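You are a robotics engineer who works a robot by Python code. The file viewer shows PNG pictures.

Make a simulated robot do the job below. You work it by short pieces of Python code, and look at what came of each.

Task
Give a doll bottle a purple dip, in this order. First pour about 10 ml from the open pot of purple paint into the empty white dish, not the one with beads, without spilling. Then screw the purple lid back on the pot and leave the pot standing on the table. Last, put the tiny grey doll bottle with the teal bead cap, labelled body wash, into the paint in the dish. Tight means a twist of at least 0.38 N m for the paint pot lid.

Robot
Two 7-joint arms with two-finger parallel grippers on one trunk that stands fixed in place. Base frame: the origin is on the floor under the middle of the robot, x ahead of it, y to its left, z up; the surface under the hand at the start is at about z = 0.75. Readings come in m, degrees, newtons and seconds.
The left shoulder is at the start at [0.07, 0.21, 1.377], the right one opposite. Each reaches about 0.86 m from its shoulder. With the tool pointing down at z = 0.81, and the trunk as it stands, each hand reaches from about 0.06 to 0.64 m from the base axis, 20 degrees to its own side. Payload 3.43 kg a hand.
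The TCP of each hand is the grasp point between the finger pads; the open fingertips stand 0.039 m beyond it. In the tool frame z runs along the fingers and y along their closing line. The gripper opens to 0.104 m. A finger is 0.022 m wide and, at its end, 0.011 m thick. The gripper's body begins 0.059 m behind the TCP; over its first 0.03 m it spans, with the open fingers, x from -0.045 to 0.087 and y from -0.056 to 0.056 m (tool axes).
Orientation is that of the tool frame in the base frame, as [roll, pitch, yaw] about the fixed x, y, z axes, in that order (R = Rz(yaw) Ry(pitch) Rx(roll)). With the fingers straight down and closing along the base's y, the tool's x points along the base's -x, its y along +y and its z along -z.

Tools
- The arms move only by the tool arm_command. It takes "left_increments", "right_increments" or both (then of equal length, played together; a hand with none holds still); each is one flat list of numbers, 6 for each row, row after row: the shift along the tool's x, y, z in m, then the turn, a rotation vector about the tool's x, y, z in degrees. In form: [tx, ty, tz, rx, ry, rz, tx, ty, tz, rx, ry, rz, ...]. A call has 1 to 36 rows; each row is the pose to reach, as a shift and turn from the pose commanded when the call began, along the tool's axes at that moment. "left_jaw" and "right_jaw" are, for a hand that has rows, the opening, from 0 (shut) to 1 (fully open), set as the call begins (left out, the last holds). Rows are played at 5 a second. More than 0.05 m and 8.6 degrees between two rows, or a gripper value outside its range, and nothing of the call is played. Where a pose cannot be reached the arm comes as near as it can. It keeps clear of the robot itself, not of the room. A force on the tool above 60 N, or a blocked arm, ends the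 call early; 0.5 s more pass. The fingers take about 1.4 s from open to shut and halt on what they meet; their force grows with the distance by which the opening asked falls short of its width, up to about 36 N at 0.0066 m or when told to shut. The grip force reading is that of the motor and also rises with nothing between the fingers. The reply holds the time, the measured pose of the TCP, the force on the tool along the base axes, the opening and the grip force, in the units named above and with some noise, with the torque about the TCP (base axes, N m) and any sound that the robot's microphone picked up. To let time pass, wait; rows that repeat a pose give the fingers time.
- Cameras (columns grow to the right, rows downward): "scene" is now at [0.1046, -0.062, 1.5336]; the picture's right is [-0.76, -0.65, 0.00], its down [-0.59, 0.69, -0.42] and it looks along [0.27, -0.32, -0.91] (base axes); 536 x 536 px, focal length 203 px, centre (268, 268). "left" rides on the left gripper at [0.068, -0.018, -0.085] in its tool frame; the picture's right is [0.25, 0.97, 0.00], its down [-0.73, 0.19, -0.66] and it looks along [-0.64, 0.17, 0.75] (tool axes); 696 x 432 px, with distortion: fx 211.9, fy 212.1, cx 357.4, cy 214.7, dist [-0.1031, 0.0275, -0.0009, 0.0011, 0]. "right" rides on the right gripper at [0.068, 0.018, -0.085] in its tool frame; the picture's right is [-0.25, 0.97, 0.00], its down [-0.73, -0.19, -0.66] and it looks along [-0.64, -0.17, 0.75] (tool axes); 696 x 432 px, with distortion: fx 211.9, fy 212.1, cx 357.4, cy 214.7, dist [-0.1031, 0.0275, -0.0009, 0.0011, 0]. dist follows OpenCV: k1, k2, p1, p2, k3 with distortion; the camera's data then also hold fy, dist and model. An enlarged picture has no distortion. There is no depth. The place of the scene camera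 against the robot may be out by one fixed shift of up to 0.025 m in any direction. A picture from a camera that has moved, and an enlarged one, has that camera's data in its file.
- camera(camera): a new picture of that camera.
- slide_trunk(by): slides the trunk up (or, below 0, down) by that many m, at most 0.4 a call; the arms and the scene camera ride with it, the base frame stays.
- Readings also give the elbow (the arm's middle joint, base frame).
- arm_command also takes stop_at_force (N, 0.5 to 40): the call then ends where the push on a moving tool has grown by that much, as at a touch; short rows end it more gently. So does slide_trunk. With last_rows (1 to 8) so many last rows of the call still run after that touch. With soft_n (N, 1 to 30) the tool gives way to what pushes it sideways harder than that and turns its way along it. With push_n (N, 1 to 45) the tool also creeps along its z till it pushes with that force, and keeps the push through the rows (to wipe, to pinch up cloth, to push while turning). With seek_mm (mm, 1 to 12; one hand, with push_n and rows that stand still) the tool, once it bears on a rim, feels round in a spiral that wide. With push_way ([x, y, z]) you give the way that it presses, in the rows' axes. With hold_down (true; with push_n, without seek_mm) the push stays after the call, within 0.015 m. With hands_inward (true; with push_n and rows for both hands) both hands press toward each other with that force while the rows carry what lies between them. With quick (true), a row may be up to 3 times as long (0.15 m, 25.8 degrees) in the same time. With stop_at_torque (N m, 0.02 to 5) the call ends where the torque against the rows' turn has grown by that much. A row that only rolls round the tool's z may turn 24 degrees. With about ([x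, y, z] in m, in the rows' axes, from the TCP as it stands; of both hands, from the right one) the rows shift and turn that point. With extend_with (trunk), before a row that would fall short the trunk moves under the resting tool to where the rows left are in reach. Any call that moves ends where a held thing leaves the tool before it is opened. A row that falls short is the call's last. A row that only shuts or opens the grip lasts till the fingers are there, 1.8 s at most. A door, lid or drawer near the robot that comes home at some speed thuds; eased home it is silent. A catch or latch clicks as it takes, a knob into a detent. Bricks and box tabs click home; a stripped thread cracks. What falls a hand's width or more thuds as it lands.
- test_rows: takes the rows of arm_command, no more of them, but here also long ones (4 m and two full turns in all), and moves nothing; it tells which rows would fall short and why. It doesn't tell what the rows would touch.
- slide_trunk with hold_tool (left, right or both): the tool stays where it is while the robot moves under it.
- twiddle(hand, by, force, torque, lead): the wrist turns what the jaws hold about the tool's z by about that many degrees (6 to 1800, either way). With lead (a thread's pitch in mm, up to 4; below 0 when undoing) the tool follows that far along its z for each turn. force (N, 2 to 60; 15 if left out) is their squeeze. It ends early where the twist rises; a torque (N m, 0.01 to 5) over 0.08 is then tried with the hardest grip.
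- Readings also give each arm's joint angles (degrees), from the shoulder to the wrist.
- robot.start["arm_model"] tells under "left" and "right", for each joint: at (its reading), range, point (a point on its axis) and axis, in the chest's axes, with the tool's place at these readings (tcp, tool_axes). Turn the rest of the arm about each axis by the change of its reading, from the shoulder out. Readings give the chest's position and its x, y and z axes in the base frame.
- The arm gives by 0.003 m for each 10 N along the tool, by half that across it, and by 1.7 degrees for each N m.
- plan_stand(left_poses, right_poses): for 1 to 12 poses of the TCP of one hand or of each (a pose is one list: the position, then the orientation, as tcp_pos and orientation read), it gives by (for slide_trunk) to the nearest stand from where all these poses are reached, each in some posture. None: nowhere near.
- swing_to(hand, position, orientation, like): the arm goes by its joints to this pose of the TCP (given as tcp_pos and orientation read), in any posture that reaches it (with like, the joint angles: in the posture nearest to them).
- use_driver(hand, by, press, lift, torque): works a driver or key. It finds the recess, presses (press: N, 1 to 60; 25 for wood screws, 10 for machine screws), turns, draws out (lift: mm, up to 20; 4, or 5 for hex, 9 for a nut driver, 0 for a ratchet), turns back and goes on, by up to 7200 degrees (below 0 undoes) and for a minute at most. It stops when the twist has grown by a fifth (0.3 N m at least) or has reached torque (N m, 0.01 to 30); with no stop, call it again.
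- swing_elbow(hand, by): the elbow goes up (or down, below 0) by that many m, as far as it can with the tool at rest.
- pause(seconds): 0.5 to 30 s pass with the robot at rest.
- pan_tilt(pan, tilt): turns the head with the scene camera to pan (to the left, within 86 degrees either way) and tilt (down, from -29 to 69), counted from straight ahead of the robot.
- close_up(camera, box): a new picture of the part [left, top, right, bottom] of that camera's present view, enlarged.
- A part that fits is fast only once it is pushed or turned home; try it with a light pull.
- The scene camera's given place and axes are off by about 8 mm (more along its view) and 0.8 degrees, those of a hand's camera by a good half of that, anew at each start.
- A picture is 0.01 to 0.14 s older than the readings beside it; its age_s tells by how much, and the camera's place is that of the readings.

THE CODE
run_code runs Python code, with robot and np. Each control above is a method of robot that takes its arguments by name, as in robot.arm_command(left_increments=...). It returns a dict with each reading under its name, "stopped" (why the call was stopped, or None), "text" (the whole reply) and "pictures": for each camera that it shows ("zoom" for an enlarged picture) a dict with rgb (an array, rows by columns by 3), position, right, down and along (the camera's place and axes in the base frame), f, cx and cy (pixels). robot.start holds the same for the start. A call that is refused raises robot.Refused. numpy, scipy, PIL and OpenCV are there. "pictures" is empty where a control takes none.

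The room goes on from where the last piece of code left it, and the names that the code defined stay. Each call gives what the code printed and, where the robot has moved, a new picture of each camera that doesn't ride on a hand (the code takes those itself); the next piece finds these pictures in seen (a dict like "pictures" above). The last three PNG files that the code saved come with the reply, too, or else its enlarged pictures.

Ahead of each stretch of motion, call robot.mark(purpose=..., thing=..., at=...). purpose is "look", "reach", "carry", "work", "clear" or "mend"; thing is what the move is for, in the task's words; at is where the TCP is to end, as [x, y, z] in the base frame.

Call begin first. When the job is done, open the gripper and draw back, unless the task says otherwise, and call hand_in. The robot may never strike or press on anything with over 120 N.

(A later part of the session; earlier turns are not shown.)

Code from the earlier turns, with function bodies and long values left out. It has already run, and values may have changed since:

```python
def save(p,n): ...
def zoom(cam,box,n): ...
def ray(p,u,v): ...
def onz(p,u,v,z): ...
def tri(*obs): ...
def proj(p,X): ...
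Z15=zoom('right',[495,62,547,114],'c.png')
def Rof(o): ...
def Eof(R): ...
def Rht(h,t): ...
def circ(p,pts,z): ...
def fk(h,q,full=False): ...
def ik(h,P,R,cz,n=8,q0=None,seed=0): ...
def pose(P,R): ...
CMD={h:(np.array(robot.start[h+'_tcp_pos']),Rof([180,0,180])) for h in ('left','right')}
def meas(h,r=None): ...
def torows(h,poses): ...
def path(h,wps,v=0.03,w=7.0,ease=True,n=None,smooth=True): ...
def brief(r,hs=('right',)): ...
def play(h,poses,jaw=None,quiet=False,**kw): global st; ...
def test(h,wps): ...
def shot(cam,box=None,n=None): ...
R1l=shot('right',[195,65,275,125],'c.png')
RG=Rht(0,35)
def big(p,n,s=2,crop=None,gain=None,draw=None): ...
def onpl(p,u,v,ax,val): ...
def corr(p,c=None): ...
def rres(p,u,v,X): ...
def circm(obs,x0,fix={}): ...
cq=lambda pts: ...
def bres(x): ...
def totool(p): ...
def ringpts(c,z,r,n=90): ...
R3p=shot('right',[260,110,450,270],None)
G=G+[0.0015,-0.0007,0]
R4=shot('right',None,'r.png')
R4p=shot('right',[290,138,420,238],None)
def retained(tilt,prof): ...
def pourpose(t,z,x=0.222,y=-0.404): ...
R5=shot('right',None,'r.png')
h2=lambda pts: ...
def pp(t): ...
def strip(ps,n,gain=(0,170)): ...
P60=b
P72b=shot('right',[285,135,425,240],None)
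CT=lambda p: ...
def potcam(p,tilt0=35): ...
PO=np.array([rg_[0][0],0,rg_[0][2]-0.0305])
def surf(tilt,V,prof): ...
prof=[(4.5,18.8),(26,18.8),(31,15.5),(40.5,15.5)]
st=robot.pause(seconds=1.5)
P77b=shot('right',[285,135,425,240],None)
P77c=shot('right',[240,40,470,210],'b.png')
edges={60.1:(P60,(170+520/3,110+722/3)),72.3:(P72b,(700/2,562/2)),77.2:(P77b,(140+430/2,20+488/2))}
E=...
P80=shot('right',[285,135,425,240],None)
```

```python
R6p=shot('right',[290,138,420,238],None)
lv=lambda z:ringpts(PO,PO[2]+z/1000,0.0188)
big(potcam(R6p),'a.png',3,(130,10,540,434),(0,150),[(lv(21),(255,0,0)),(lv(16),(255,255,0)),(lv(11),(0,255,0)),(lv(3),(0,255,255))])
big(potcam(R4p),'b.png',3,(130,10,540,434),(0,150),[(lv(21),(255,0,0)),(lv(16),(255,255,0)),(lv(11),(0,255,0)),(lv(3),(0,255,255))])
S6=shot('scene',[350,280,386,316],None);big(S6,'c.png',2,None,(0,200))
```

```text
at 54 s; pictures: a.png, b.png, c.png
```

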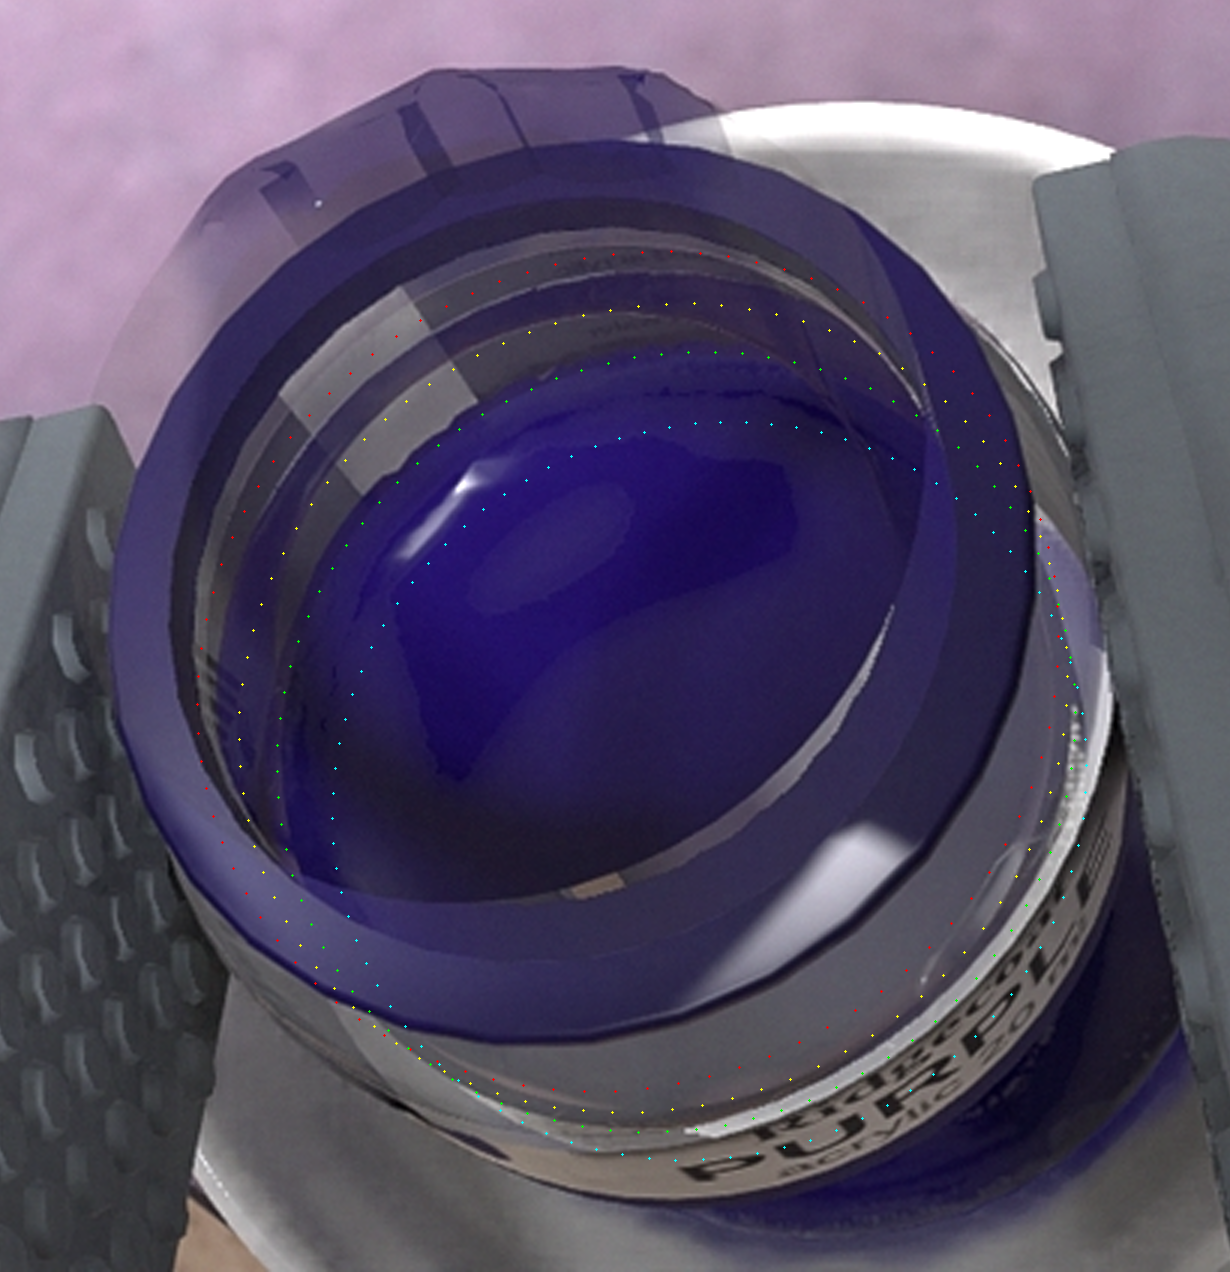

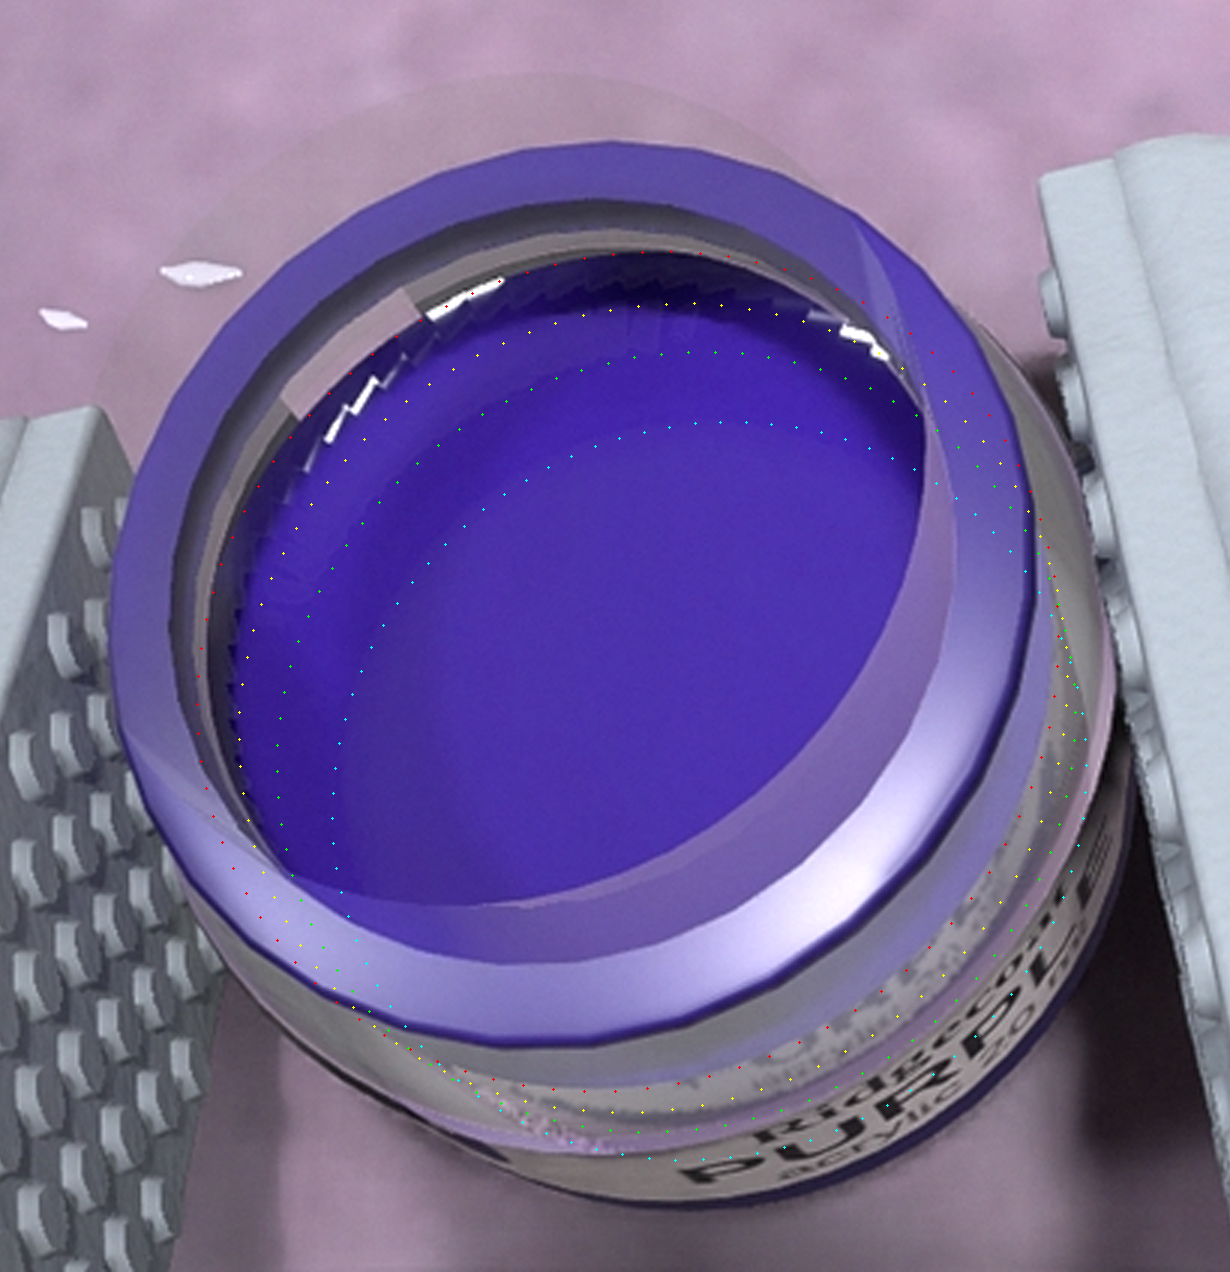

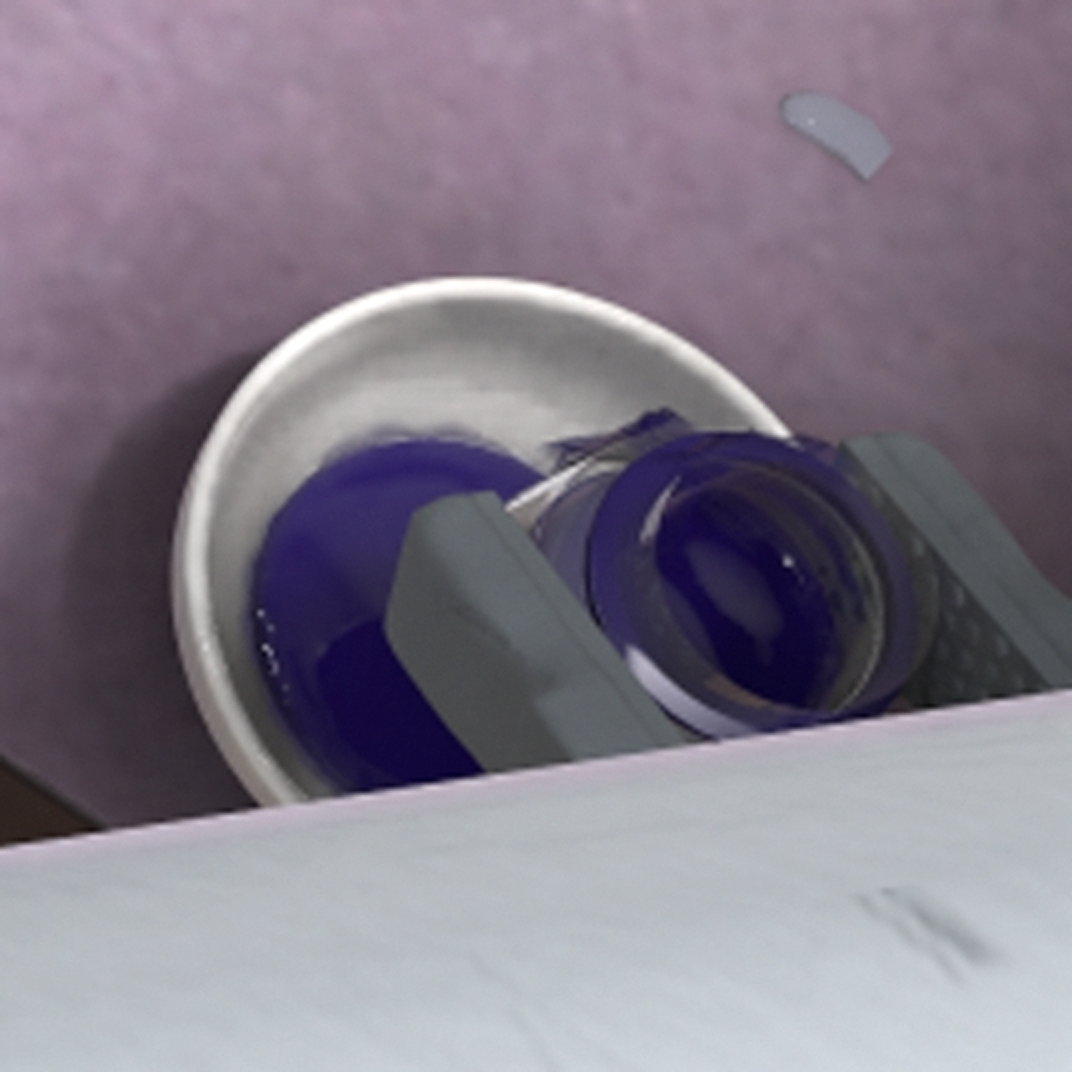

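```python
Q=np.array([0.365,-0.295,0.764])
for h in (-45,-55):
    R=Rht(h,8);P=Q-0.018*R[:,2]
    print(h,robot.plan_stand(left_poses=[pose(P,R),pose(P-0.06*R[:,2],R)],right_poses=[pose([Q[0],Q[1],0.811],Rht(a,90)) for a in (20,-45,-110)])['text'])
    for cz in (1.3,1.2,1.1):
        print('  ',cz,ik('left',P,R,cz,n=5),ik('left',P-0.06*R[:,2],R,cz,n=5))
for cz in (1.3,1.2,1.1): print('right',cz,ik('right',[Q[0],Q[1],0.811],Rht(-45,90),cz,n=1,q0=np.array([20,60,-70,90,-40,-20,-60.])))
```

```text
-45 by: -0.3
   1.3 (array([   9.,  -21.,  -85.,   30.,   41.,   17., -150.]), 0.0, 0.0) (array([  10.,   -9., -101.,   51.,   51.,    3., -148.]), 0.0, 0.0)
   1.2 (array([  21.,   -9., -104.,   69.,   51.,  -17., -152.]), 0.0, 0.0) (array([-19., -11., -47.,  88.,   3.,  -0., 159.]), 0.0, 0.0)
   1.1 (array([ -9., -15., -59.,  95.,  16., -17., 162.]), 0.0, 0.0) (array([-15.,  -8., -61., 106.,  18., -18., 159.]), 0.0, 0.0)
-55 by: -0.3
   1.3 (array([  16.,  -15.,  -98.,   37.,   38.,   12., -141.]), 0.0, 0.0) (array([  17.,   -3., -104.,   58.,   43.,    4., -145.]), 0.0, 0.0)
   1.2 (array([  27.,   -4., -106.,   74.,   41.,  -14., -147.]), 0.0, 0.0) (array([  24.,    4., -106.,   87.,   45.,  -15., -155.]), 0.0, 0.0)
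   1.1 (array([  35.,   -3., -106.,   95.,   44.,  -32., -153.]), 0.0, 0.0) (array([  29.,    5., -105.,  107.,   48.,  -31., -166.]), 0.0, 0.0)
right 1.3 (array([  64.,   53., -104.,  108.,  -61.,  -25.,    5.]), 0.0, 0.0)
right 1.2 (array([  88.,   55., -116.,  123.,  -66.,  -16.,   20.]), 0.0, 0.0)
right 1.1 (array([ 111.,   56., -124.,  133.,  -70.,   -2.,   29.]), 0.0, 0.0)
at 54 s; pictures: scene
```

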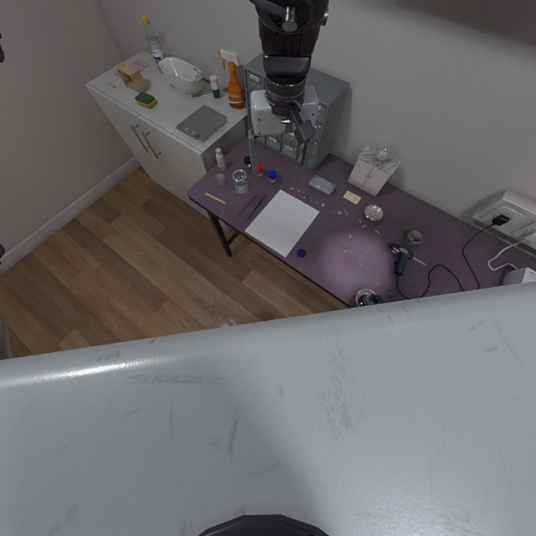

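```python
for Q in ([0.365,-0.295,0.764],[0.385,-0.275,0.764],[0.405,-0.254,0.764]):
  Q=np.array(Q)
  for h in (-45,-55,-65):
    R=Rht(h,8);P=Q-0.018*R[:,2]
    print(Q,h,robot.plan_stand(left_poses=[pose(P,R),pose(P-0.06*R[:,2],R)])['text'],robot.plan_stand(left_poses=[pose(P,R),pose(P-0.06*R[:,2],R)],right_poses=[pose([Q[0],Q[1],0.811],Rht(a,90)) for a in (20,-45,-110)])['text'])
print(st['left_tcp_pos'],st['left_orientation'])
```

```text
[ 0.365 -0.295  0.764] -45 by: -0.3 by: -0.3
[ 0.365 -0.295  0.764] -55 by: -0.2 by: -0.3
[ 0.365 -0.295  0.764] -65 by: -0.2 by: -0.3
[ 0.385 -0.275  0.764] -45 by: -0.2 by: -0.3
[ 0.385 -0.275  0.764] -55 by: -0.2 by: -0.2
[ 0.385 -0.275  0.764] -65 by: -0.2 by: -0.2
[ 0.405 -0.254  0.764] -45 by: -0.2 by: -0.2
[ 0.405 -0.254  0.764] -55 by: -0.2 by: -0.2
[ 0.405 -0.254  0.764] -65 by: -0.2 by: -0.2
[0.5048, -0.0982, 1.1991] [-179.9, -0.1, -180.0]
at 54 s; pictures: scene
```

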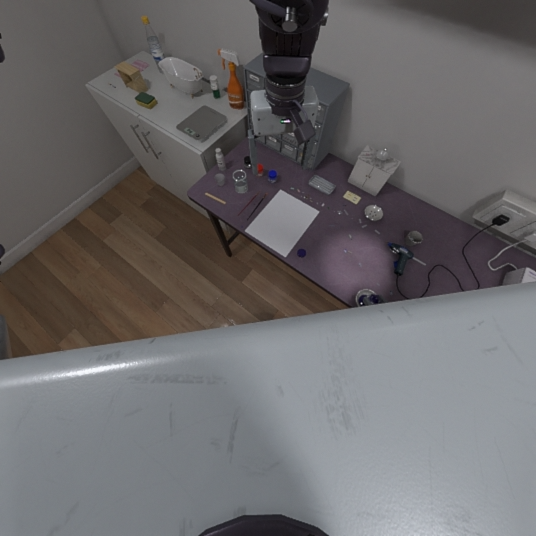

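```python
Q=np.array([0.395,-0.266,0.764]);GP=np.array([Q[0]-0.012,Q[1],G[2]])
robot.mark(purpose='carry',thing='open pot of purple paint',at=[float(x) for x in GP])
play('right',path('right',[([0.28,-0.345,0.83],RG),(GP+[-0.02,-0.012,0.03],RG),(GP+[0,0,0.005],RG)],v=0.02))
play('right',[(GP+[0,0,dz],RG) for dz in (0.0035,0.002,0.001,0,-0.001,-0.002,-0.003)],stop_at_force=2.5)
R7=shot('right',None,'r.png')
```

```text
t 57.6 stopped: None
right [0.3835, -0.2672, 0.7842] [179.8, -55.0, 0.2] F [-0.2, -0.2, -0.6] T [-0.04, -0.01, -0.01] w 0.0422 g 20.6 q [1.4, 41.5, -74.3, 87.7, 47.8, -24.8, -130.6] elbow [0.0857, -0.4223, 1.09]
chest [0.0035, -0.0032, 1.3774] ["right joints allow a turn about the tool's z of: [360.0, -50.0]"]
t 59.5 stopped: stopped in row 7 (right hand): the force on the tool changed by as much as was asked; the commanded pose now lies on the row's line, as far along as the tool got
right [0.3833, -0.2677, 0.7793] [179.8, -54.9, 0.2] F [-0.2, 0.2, 0.5] T [0.01, 0.01, 0.02] w 0.0422 g 21.2 q [1.4, 40.8, -74.3, 86.4, 47.5, -24.3, -130.3] elbow [0.0831, -0.4227, 1.0908]
chest [0.0034, -0.0032, 1.3774] ["right joints allow a turn about the tool's z of: [360.0, -50.0]", "stopped in row 7 (right hand): the force on the tool changed by as much as was asked; the commanded pose now lies on the row's line, as far along as the tool got"]
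at 60 s; pictures: scene, r.png
```

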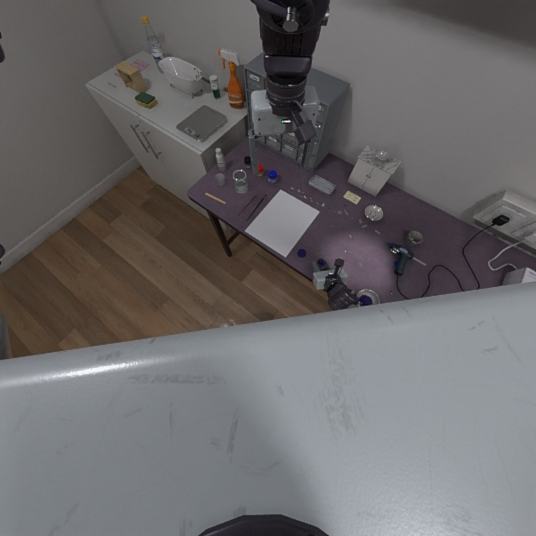

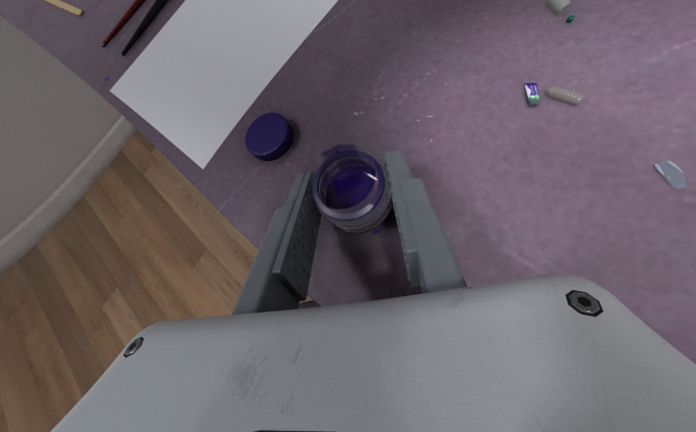

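```python
R7l=shot('right',[230,105,310,168],None);big(R7l,'a.png',2,None,(0,150))
R7p=shot('right',[300,138,430,250],None);big(R7p,'b.png',2,None,(0,150))
X=onz(corr(R7),378,229,0.7485);print(X,proj(corr(R4),X),proj(corr(R3p),X))
big(R4,'c.png',4,(180,180,330,300),(0,170))
```

```text
[ 0.375  -0.2742  0.7485] [[262.8986 267.6991]] [[104.6355 431.0531]]
at 60 s; pictures: a.png, b.png, c.png
```

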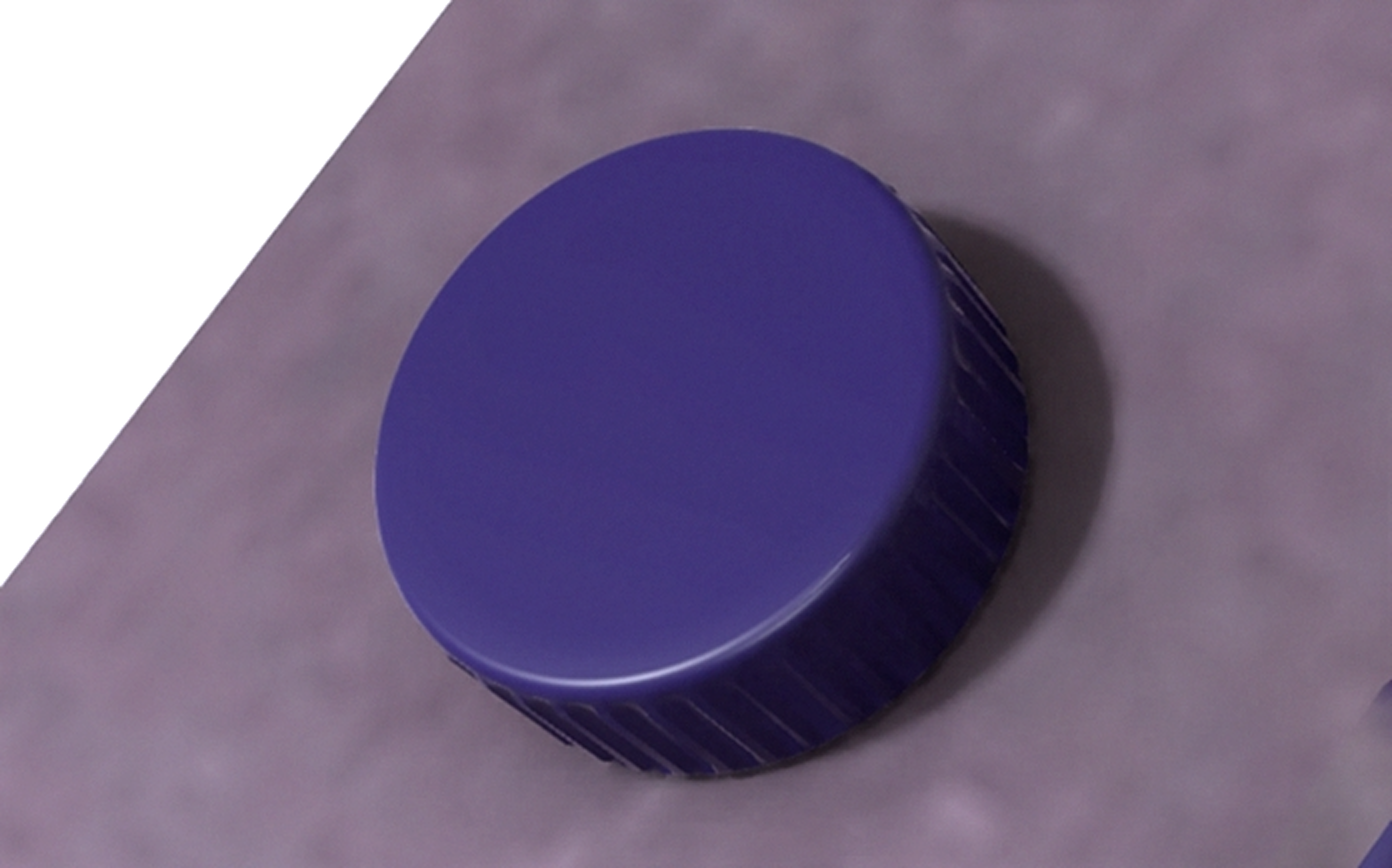

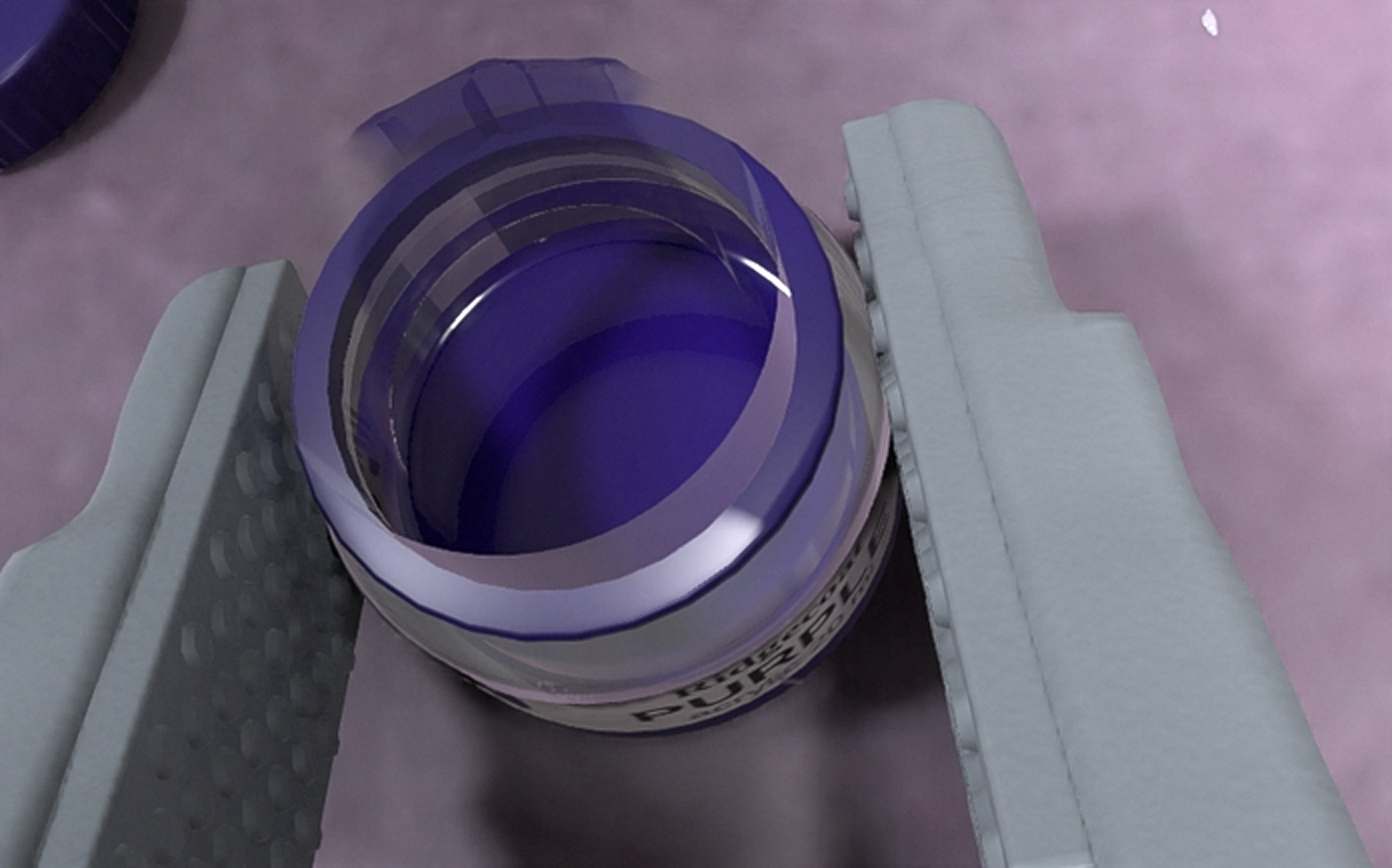

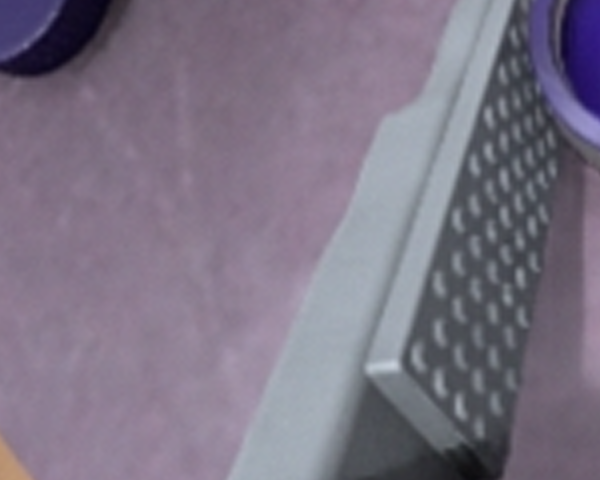

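```python
l1=circm([(potcam(R7p),h2([(640,240),(560,253),(490,291),(435,365),(409,450),(415,520),(720,255)]))],[PO[0],0,-0.02,0.0188],{0:PO[0],1:0,3:0.0188})
l0=circm([(potcam(R4p),h2([(700,188),(620,197),(545,231),(460,300),(415,400),(790,212)]))],[PO[0],0,-0.01,0.0188],{0:PO[0],1:0,3:0.0188})
print((l0[0][2]-PO[2])*1000,(l1[0][2]-PO[2])*1000,l0,l1)
big(potcam(R7p),'a.png',3,(130,10,480,380),(0,150),[(lv(21),(255,0,0)),(lv(13),(255,255,0)),(lv(11),(0,255,0)),(lv(3),(0,255,255))])
lt=h2([(730,127),(850,158),(925,240),(948,360),(900,510),(780,635),(600,699),(480,675),(400,585),(375,470),(420,315),(550,185)])
lb=h2([(1029,430),(1005,550),(930,670),(830,742),(700,776),(610,763)])
for z in (0.7595,0.761): print(circm([(corr(R7l),lt)],[0.46,-0.206,0.76,0.0185],{2:z}))
print(circm([(corr(R7l),lb)],[0.46,-0.206,0.76,0.0185],{2:0.7485}))
print(circm([(corr(R7l),lt),(corr(Z15),[(385,128),(430,145),(443,185),(420,250),(360,312),(290,336),(252,315),(244,280),(270,205),(325,148)]),(corr(R1l),[(355,114),(410,135),(450,195),(455,260),(425,310),(380,321),(320,292),(283,215),(300,140)])],[0.457,-0.207,0.762,0.018]))
t=CT(R7p);print('tips',onpl(t,288/2,260/2,0,0.0102),onpl(t,843/2,126/2,0,0.0102))
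S7=shot('scene',[350,280,386,316],None);big(S7,'c.png',2,None,(0,200))
```

```text
20.74722765788966 8.667169792962454 (array([ 0.012 ,  0.    , -0.0089,  0.0188]), 0.00056) (array([ 0.012 ,  0.    , -0.021 ,  0.0188]), 0.00084)
(array([ 0.4588, -0.2051,  0.7595,  0.0185]), 0.00026)
(array([ 0.4574, -0.2061,  0.761 ,  0.0182]), 0.00025)
(array([ 0.4602, -0.204 ,  0.7485,  0.0187]), 0.00012)
(array([ 0.4606, -0.2042,  0.7576,  0.0187]), 0.00091)
tips [ 0.0102 -0.0212  0.0277] [0.0102 0.0212 0.0278]
at 60 s; pictures: a.png, c.png
```

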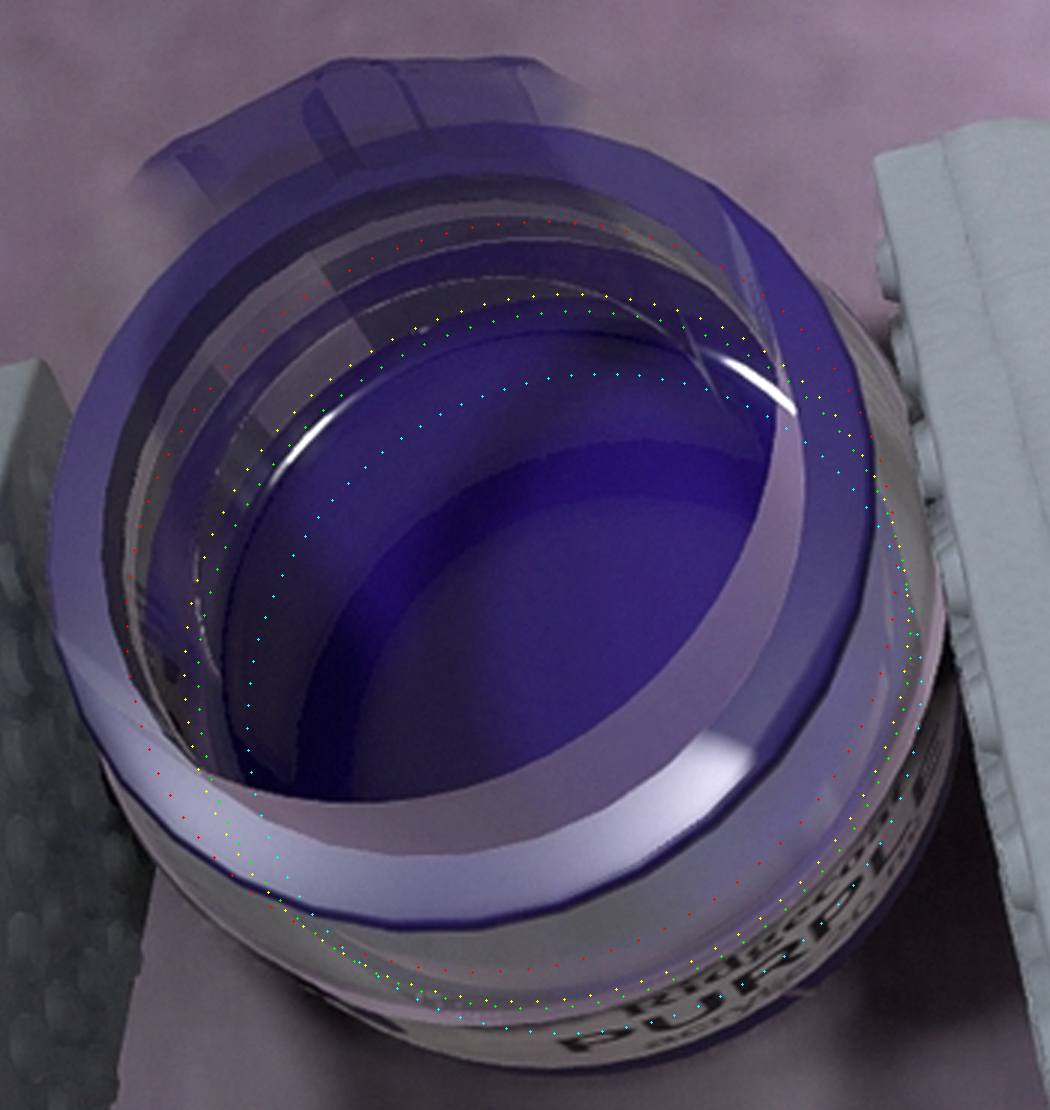

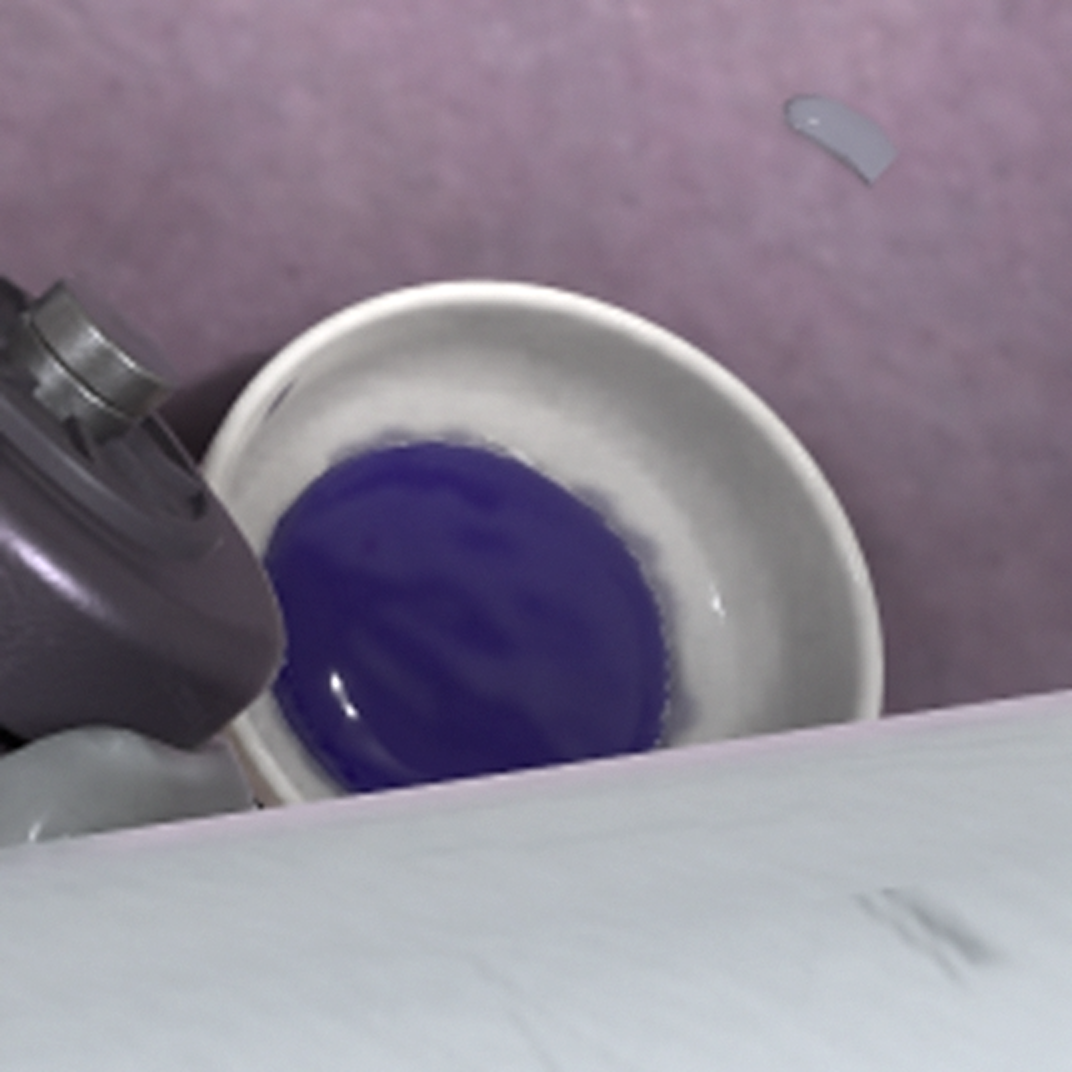

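```python
CMD['right']=(np.array([GP[0],GP[1],0.7793]),RG);P0=CMD['right'][0]
LID=np.array([0.4595,-0.2045]);RL=Rht(55,90)
wps=[(P0+[-0.012,0,0.03],RG),(P0+[-0.01,0.003,0.058],Rht(3,42)),([0.43,-0.225,0.85],Rht(35,75)),([*LID,0.815],RL)]
test('right',wps+[([*LID,0.778],RL)])
robot.mark(purpose='clear',thing='open pot of purple paint',at=[float(x) for x in wps[1][0]])
play('right',[CMD['right']]*2,jaw=0.5,quiet=True);print(st['right_gripper_width'])
robot.mark(purpose='reach',thing='purple lid',at=[float(LID[0]),float(LID[1]),0.779])
play('right',path('right',wps,v=0.018,w=7))
R8=shot('right',None,'r.png')
u,v=proj(corr(R8),[*LID,0.755])[0]
R8l=shot('right',[u-70,v-55,u+70,v+55],None);big(corr(R8l),'a.png',2,None,(0,170),[(ringpts(LID,0.759,0.0186),(255,255,0)),(ringpts(LID,0.7485,0.0187),(0,255,0))])
```

```text
every row is in reach
0.0521
t 64.5 stopped: None
right [0.4591, -0.2054, 0.8154] [-179.8, -0.1, 55.1] F [0.0, 0.2, 0.7] T [0.02, 0.02, 0.0] w 0.0521 g 0.0 q [48.0, 30.6, -77.2, 74.7, -68.4, -30.8, -111.2] elbow [0.3139, -0.3662, 1.1655]
chest [0.0059, -0.0021, 1.3767] ["right joints allow a turn about the tool's z of: [300.0, -90.0]"]
at 65 s; pictures: scene, r.png, a.png
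```

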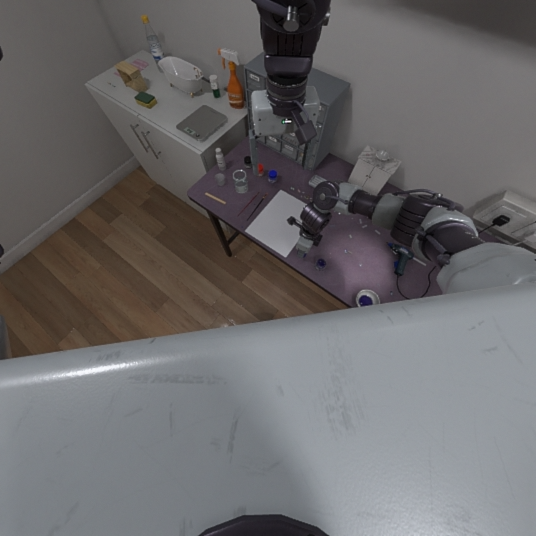

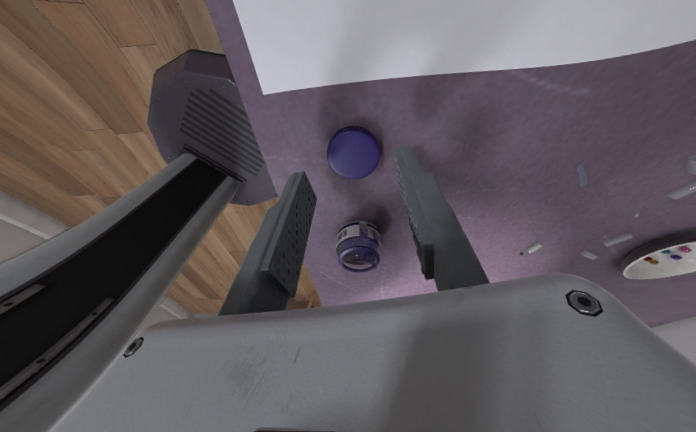

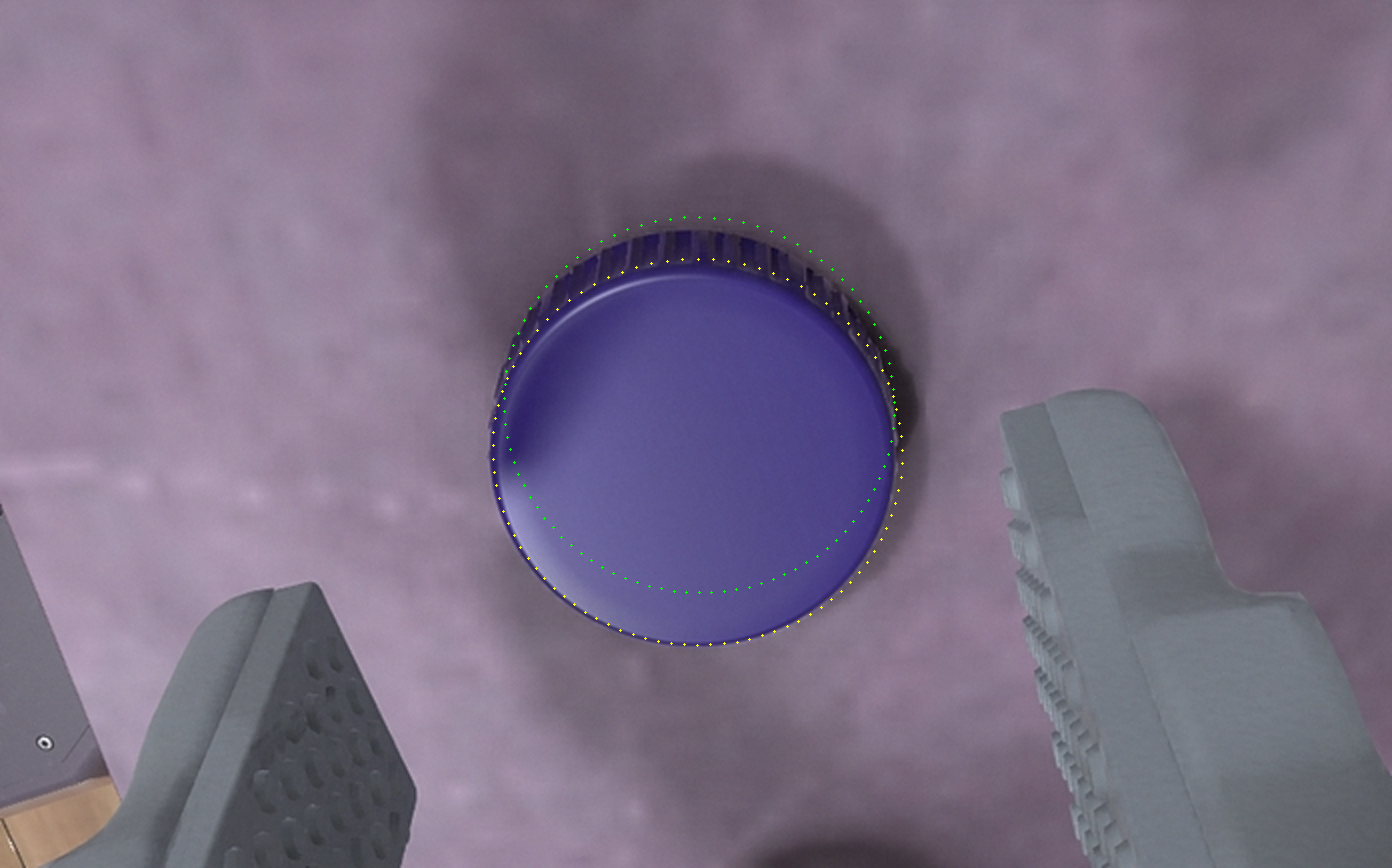

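```python
R8p=shot('right',[320,215,400,280],'b.png')
LID=np.array([0.459,-0.2045])
play('right',path('right',[([*LID,0.784],RL)],v=0.01),jaw=0.45,quiet=True)
play('right',[(np.array([*LID,z]),RL) for z in (0.782,0.7805,0.779)],stop_at_force=3)
R9=shot('right',[270,125,440,245],None);big(corr(R9),'a.png',2,None,(0,170),[(ringpts(LID,0.759,0.0186),(255,255,0)),(ringpts(LID,0.7485,0.0187),(0,255,0))])
```

```text
t 67.2 stopped: None
right [0.4588, -0.205, 0.7798] [-179.7, -0.1, 55.1] F [0.4, -0.4, -0.1] T [0.01, 0.01, 0.02] w 0.0471 g 0.1 q [46.0, 28.1, -79.3, 67.0, -61.5, -29.4, -117.7] elbow [0.3095, -0.3506, 1.1542]
chest [0.0059, -0.0021, 1.3767] ["right joints allow a turn about the tool's z of: [360.0, -90.0]"]
at 67 s; pictures: scene, b.png, a.png
```

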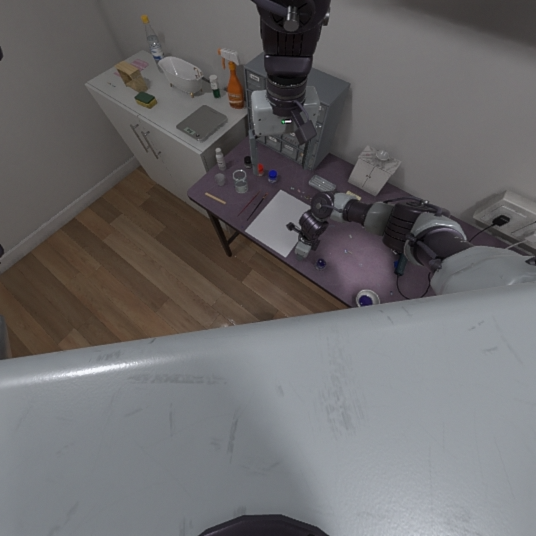

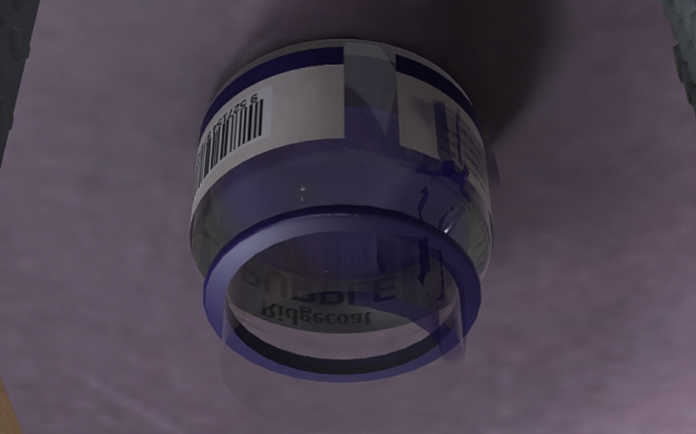

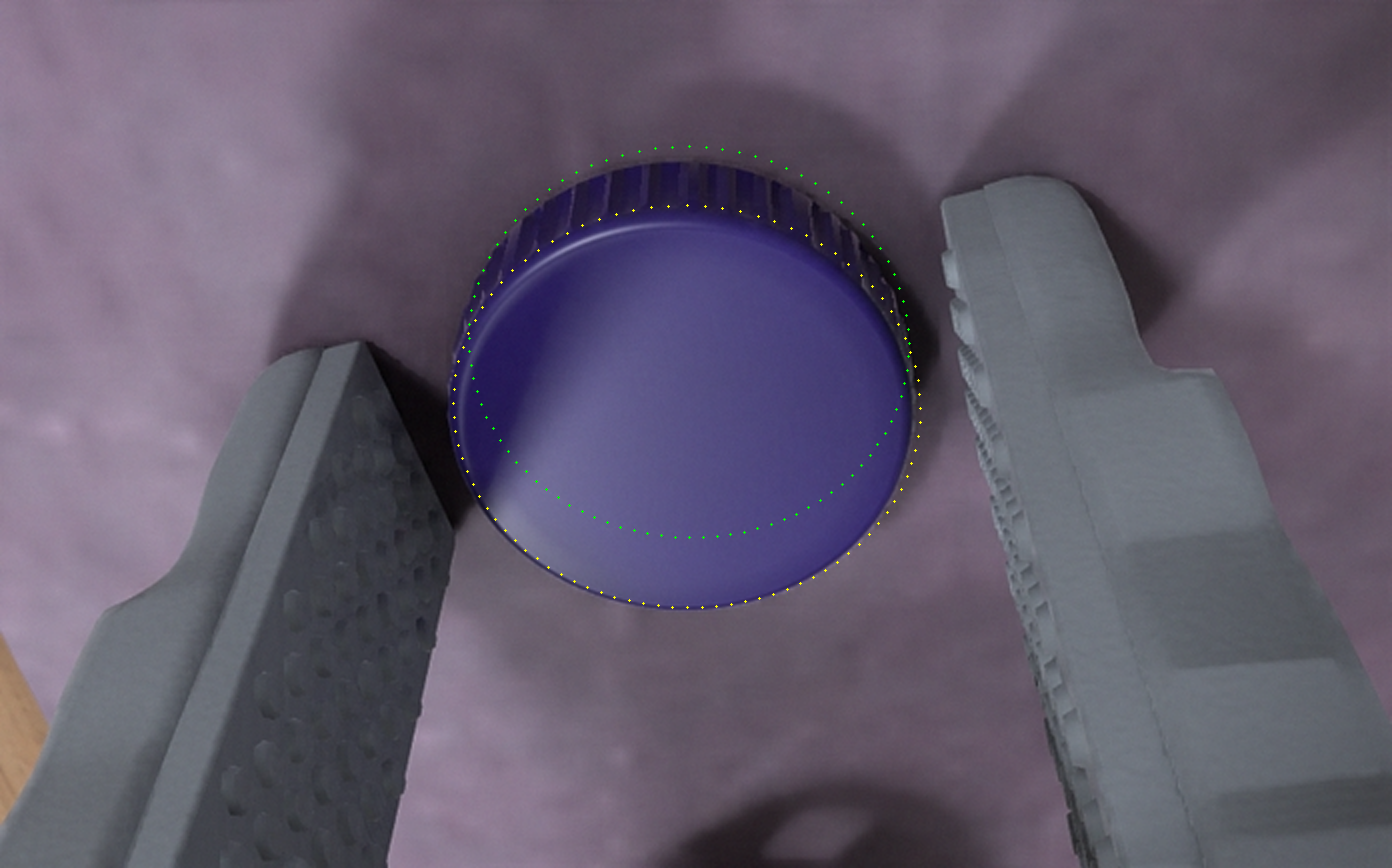

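```python
play('right',[(np.array([*LID,z]),RL) for z in (0.7785,0.778,0.778,0.778)],jaw=0.29)
stL=st;R10=shot('right',[270,125,440,245],None)
H1=np.array([0.425,-0.262,0.875])
robot.mark(purpose='carry',thing='purple lid',at=[float(x) for x in H1])
play('right',path('right',[([*LID,0.81],RL),(H1,RL)],v=0.018))
R11=shot('right',[270,125,440,245],None);strip([R10,R11],'a.png')
R11f=shot('right',None,'r.png')
c=circm([(corr(R8p),[(340,204),(420,219),(470,258),(481,295),(455,345),(400,374),(340,382),(270,370),(218,332),(203,290),(230,240),(280,213)])],[0.395,-0.266,0.779,0.019],{3:0.019});print(c)
print(circm([(corr(R8p),[(340,204),(420,219),(470,258),(481,295),(455,345),(400,374),(340,382),(270,370),(218,332),(203,290),(230,240),(280,213)]),(corr(R7p),h2([(595,101),(720,133),(810,220),(842,370),(790,520),(670,615),(540,638),(410,603),(320,510),(293,380),(345,230),(460,133)]))],[0.395,-0.266,0.779,0.019]))
print([onz(corr(R8),*uv,0.7495) for uv in [(276,197),(320,303),(235,80)]])
```

```text
t 68.5 stopped: None
right [0.4594, -0.2047, 0.7796] [-179.7, -0.2, 55.1] F [0.8, -1.0, 3.2] T [-0.06, 0.01, 0.05] w 0.0373 g 35.3 q [46.1, 27.9, -79.3, 66.5, -61.5, -29.1, -117.9] elbow [0.3115, -0.3493, 1.1546]
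chest [0.0055, -0.002, 1.3768] ["right joints allow a turn about the tool's z of: [360.0, -90.0]"]
t 70.7 stopped: None
right [0.4245, -0.262, 0.8763] [180.0, 0.1, 55.1] F [-0.8, 0.3, 0.4] T [0.0, -0.02, 0.03] w 0.0373 g 35.4 q [54.4, 44.2, -83.1, 95.1, -72.7, -26.5, -99.8] elbow [0.2937, -0.4352, 1.2205]
chest [0.0077, -0.0026, 1.3762] ["right joints allow a turn about the tool's z of: [270.0, -80.0]"]
(array([ 0.3947, -0.2651,  0.7805,  0.019 ]), 0.0004)
(array([ 0.3948, -0.2653,  0.7804,  0.019 ]), 0.00052)
[array([ 0.3832, -0.1798,  0.7495]), array([ 0.2472, -0.3166,  0.7495]), array([ 0.4478, -0.1175,  0.7495])]
at 71 s; pictures: scene, a.png, r.png
```

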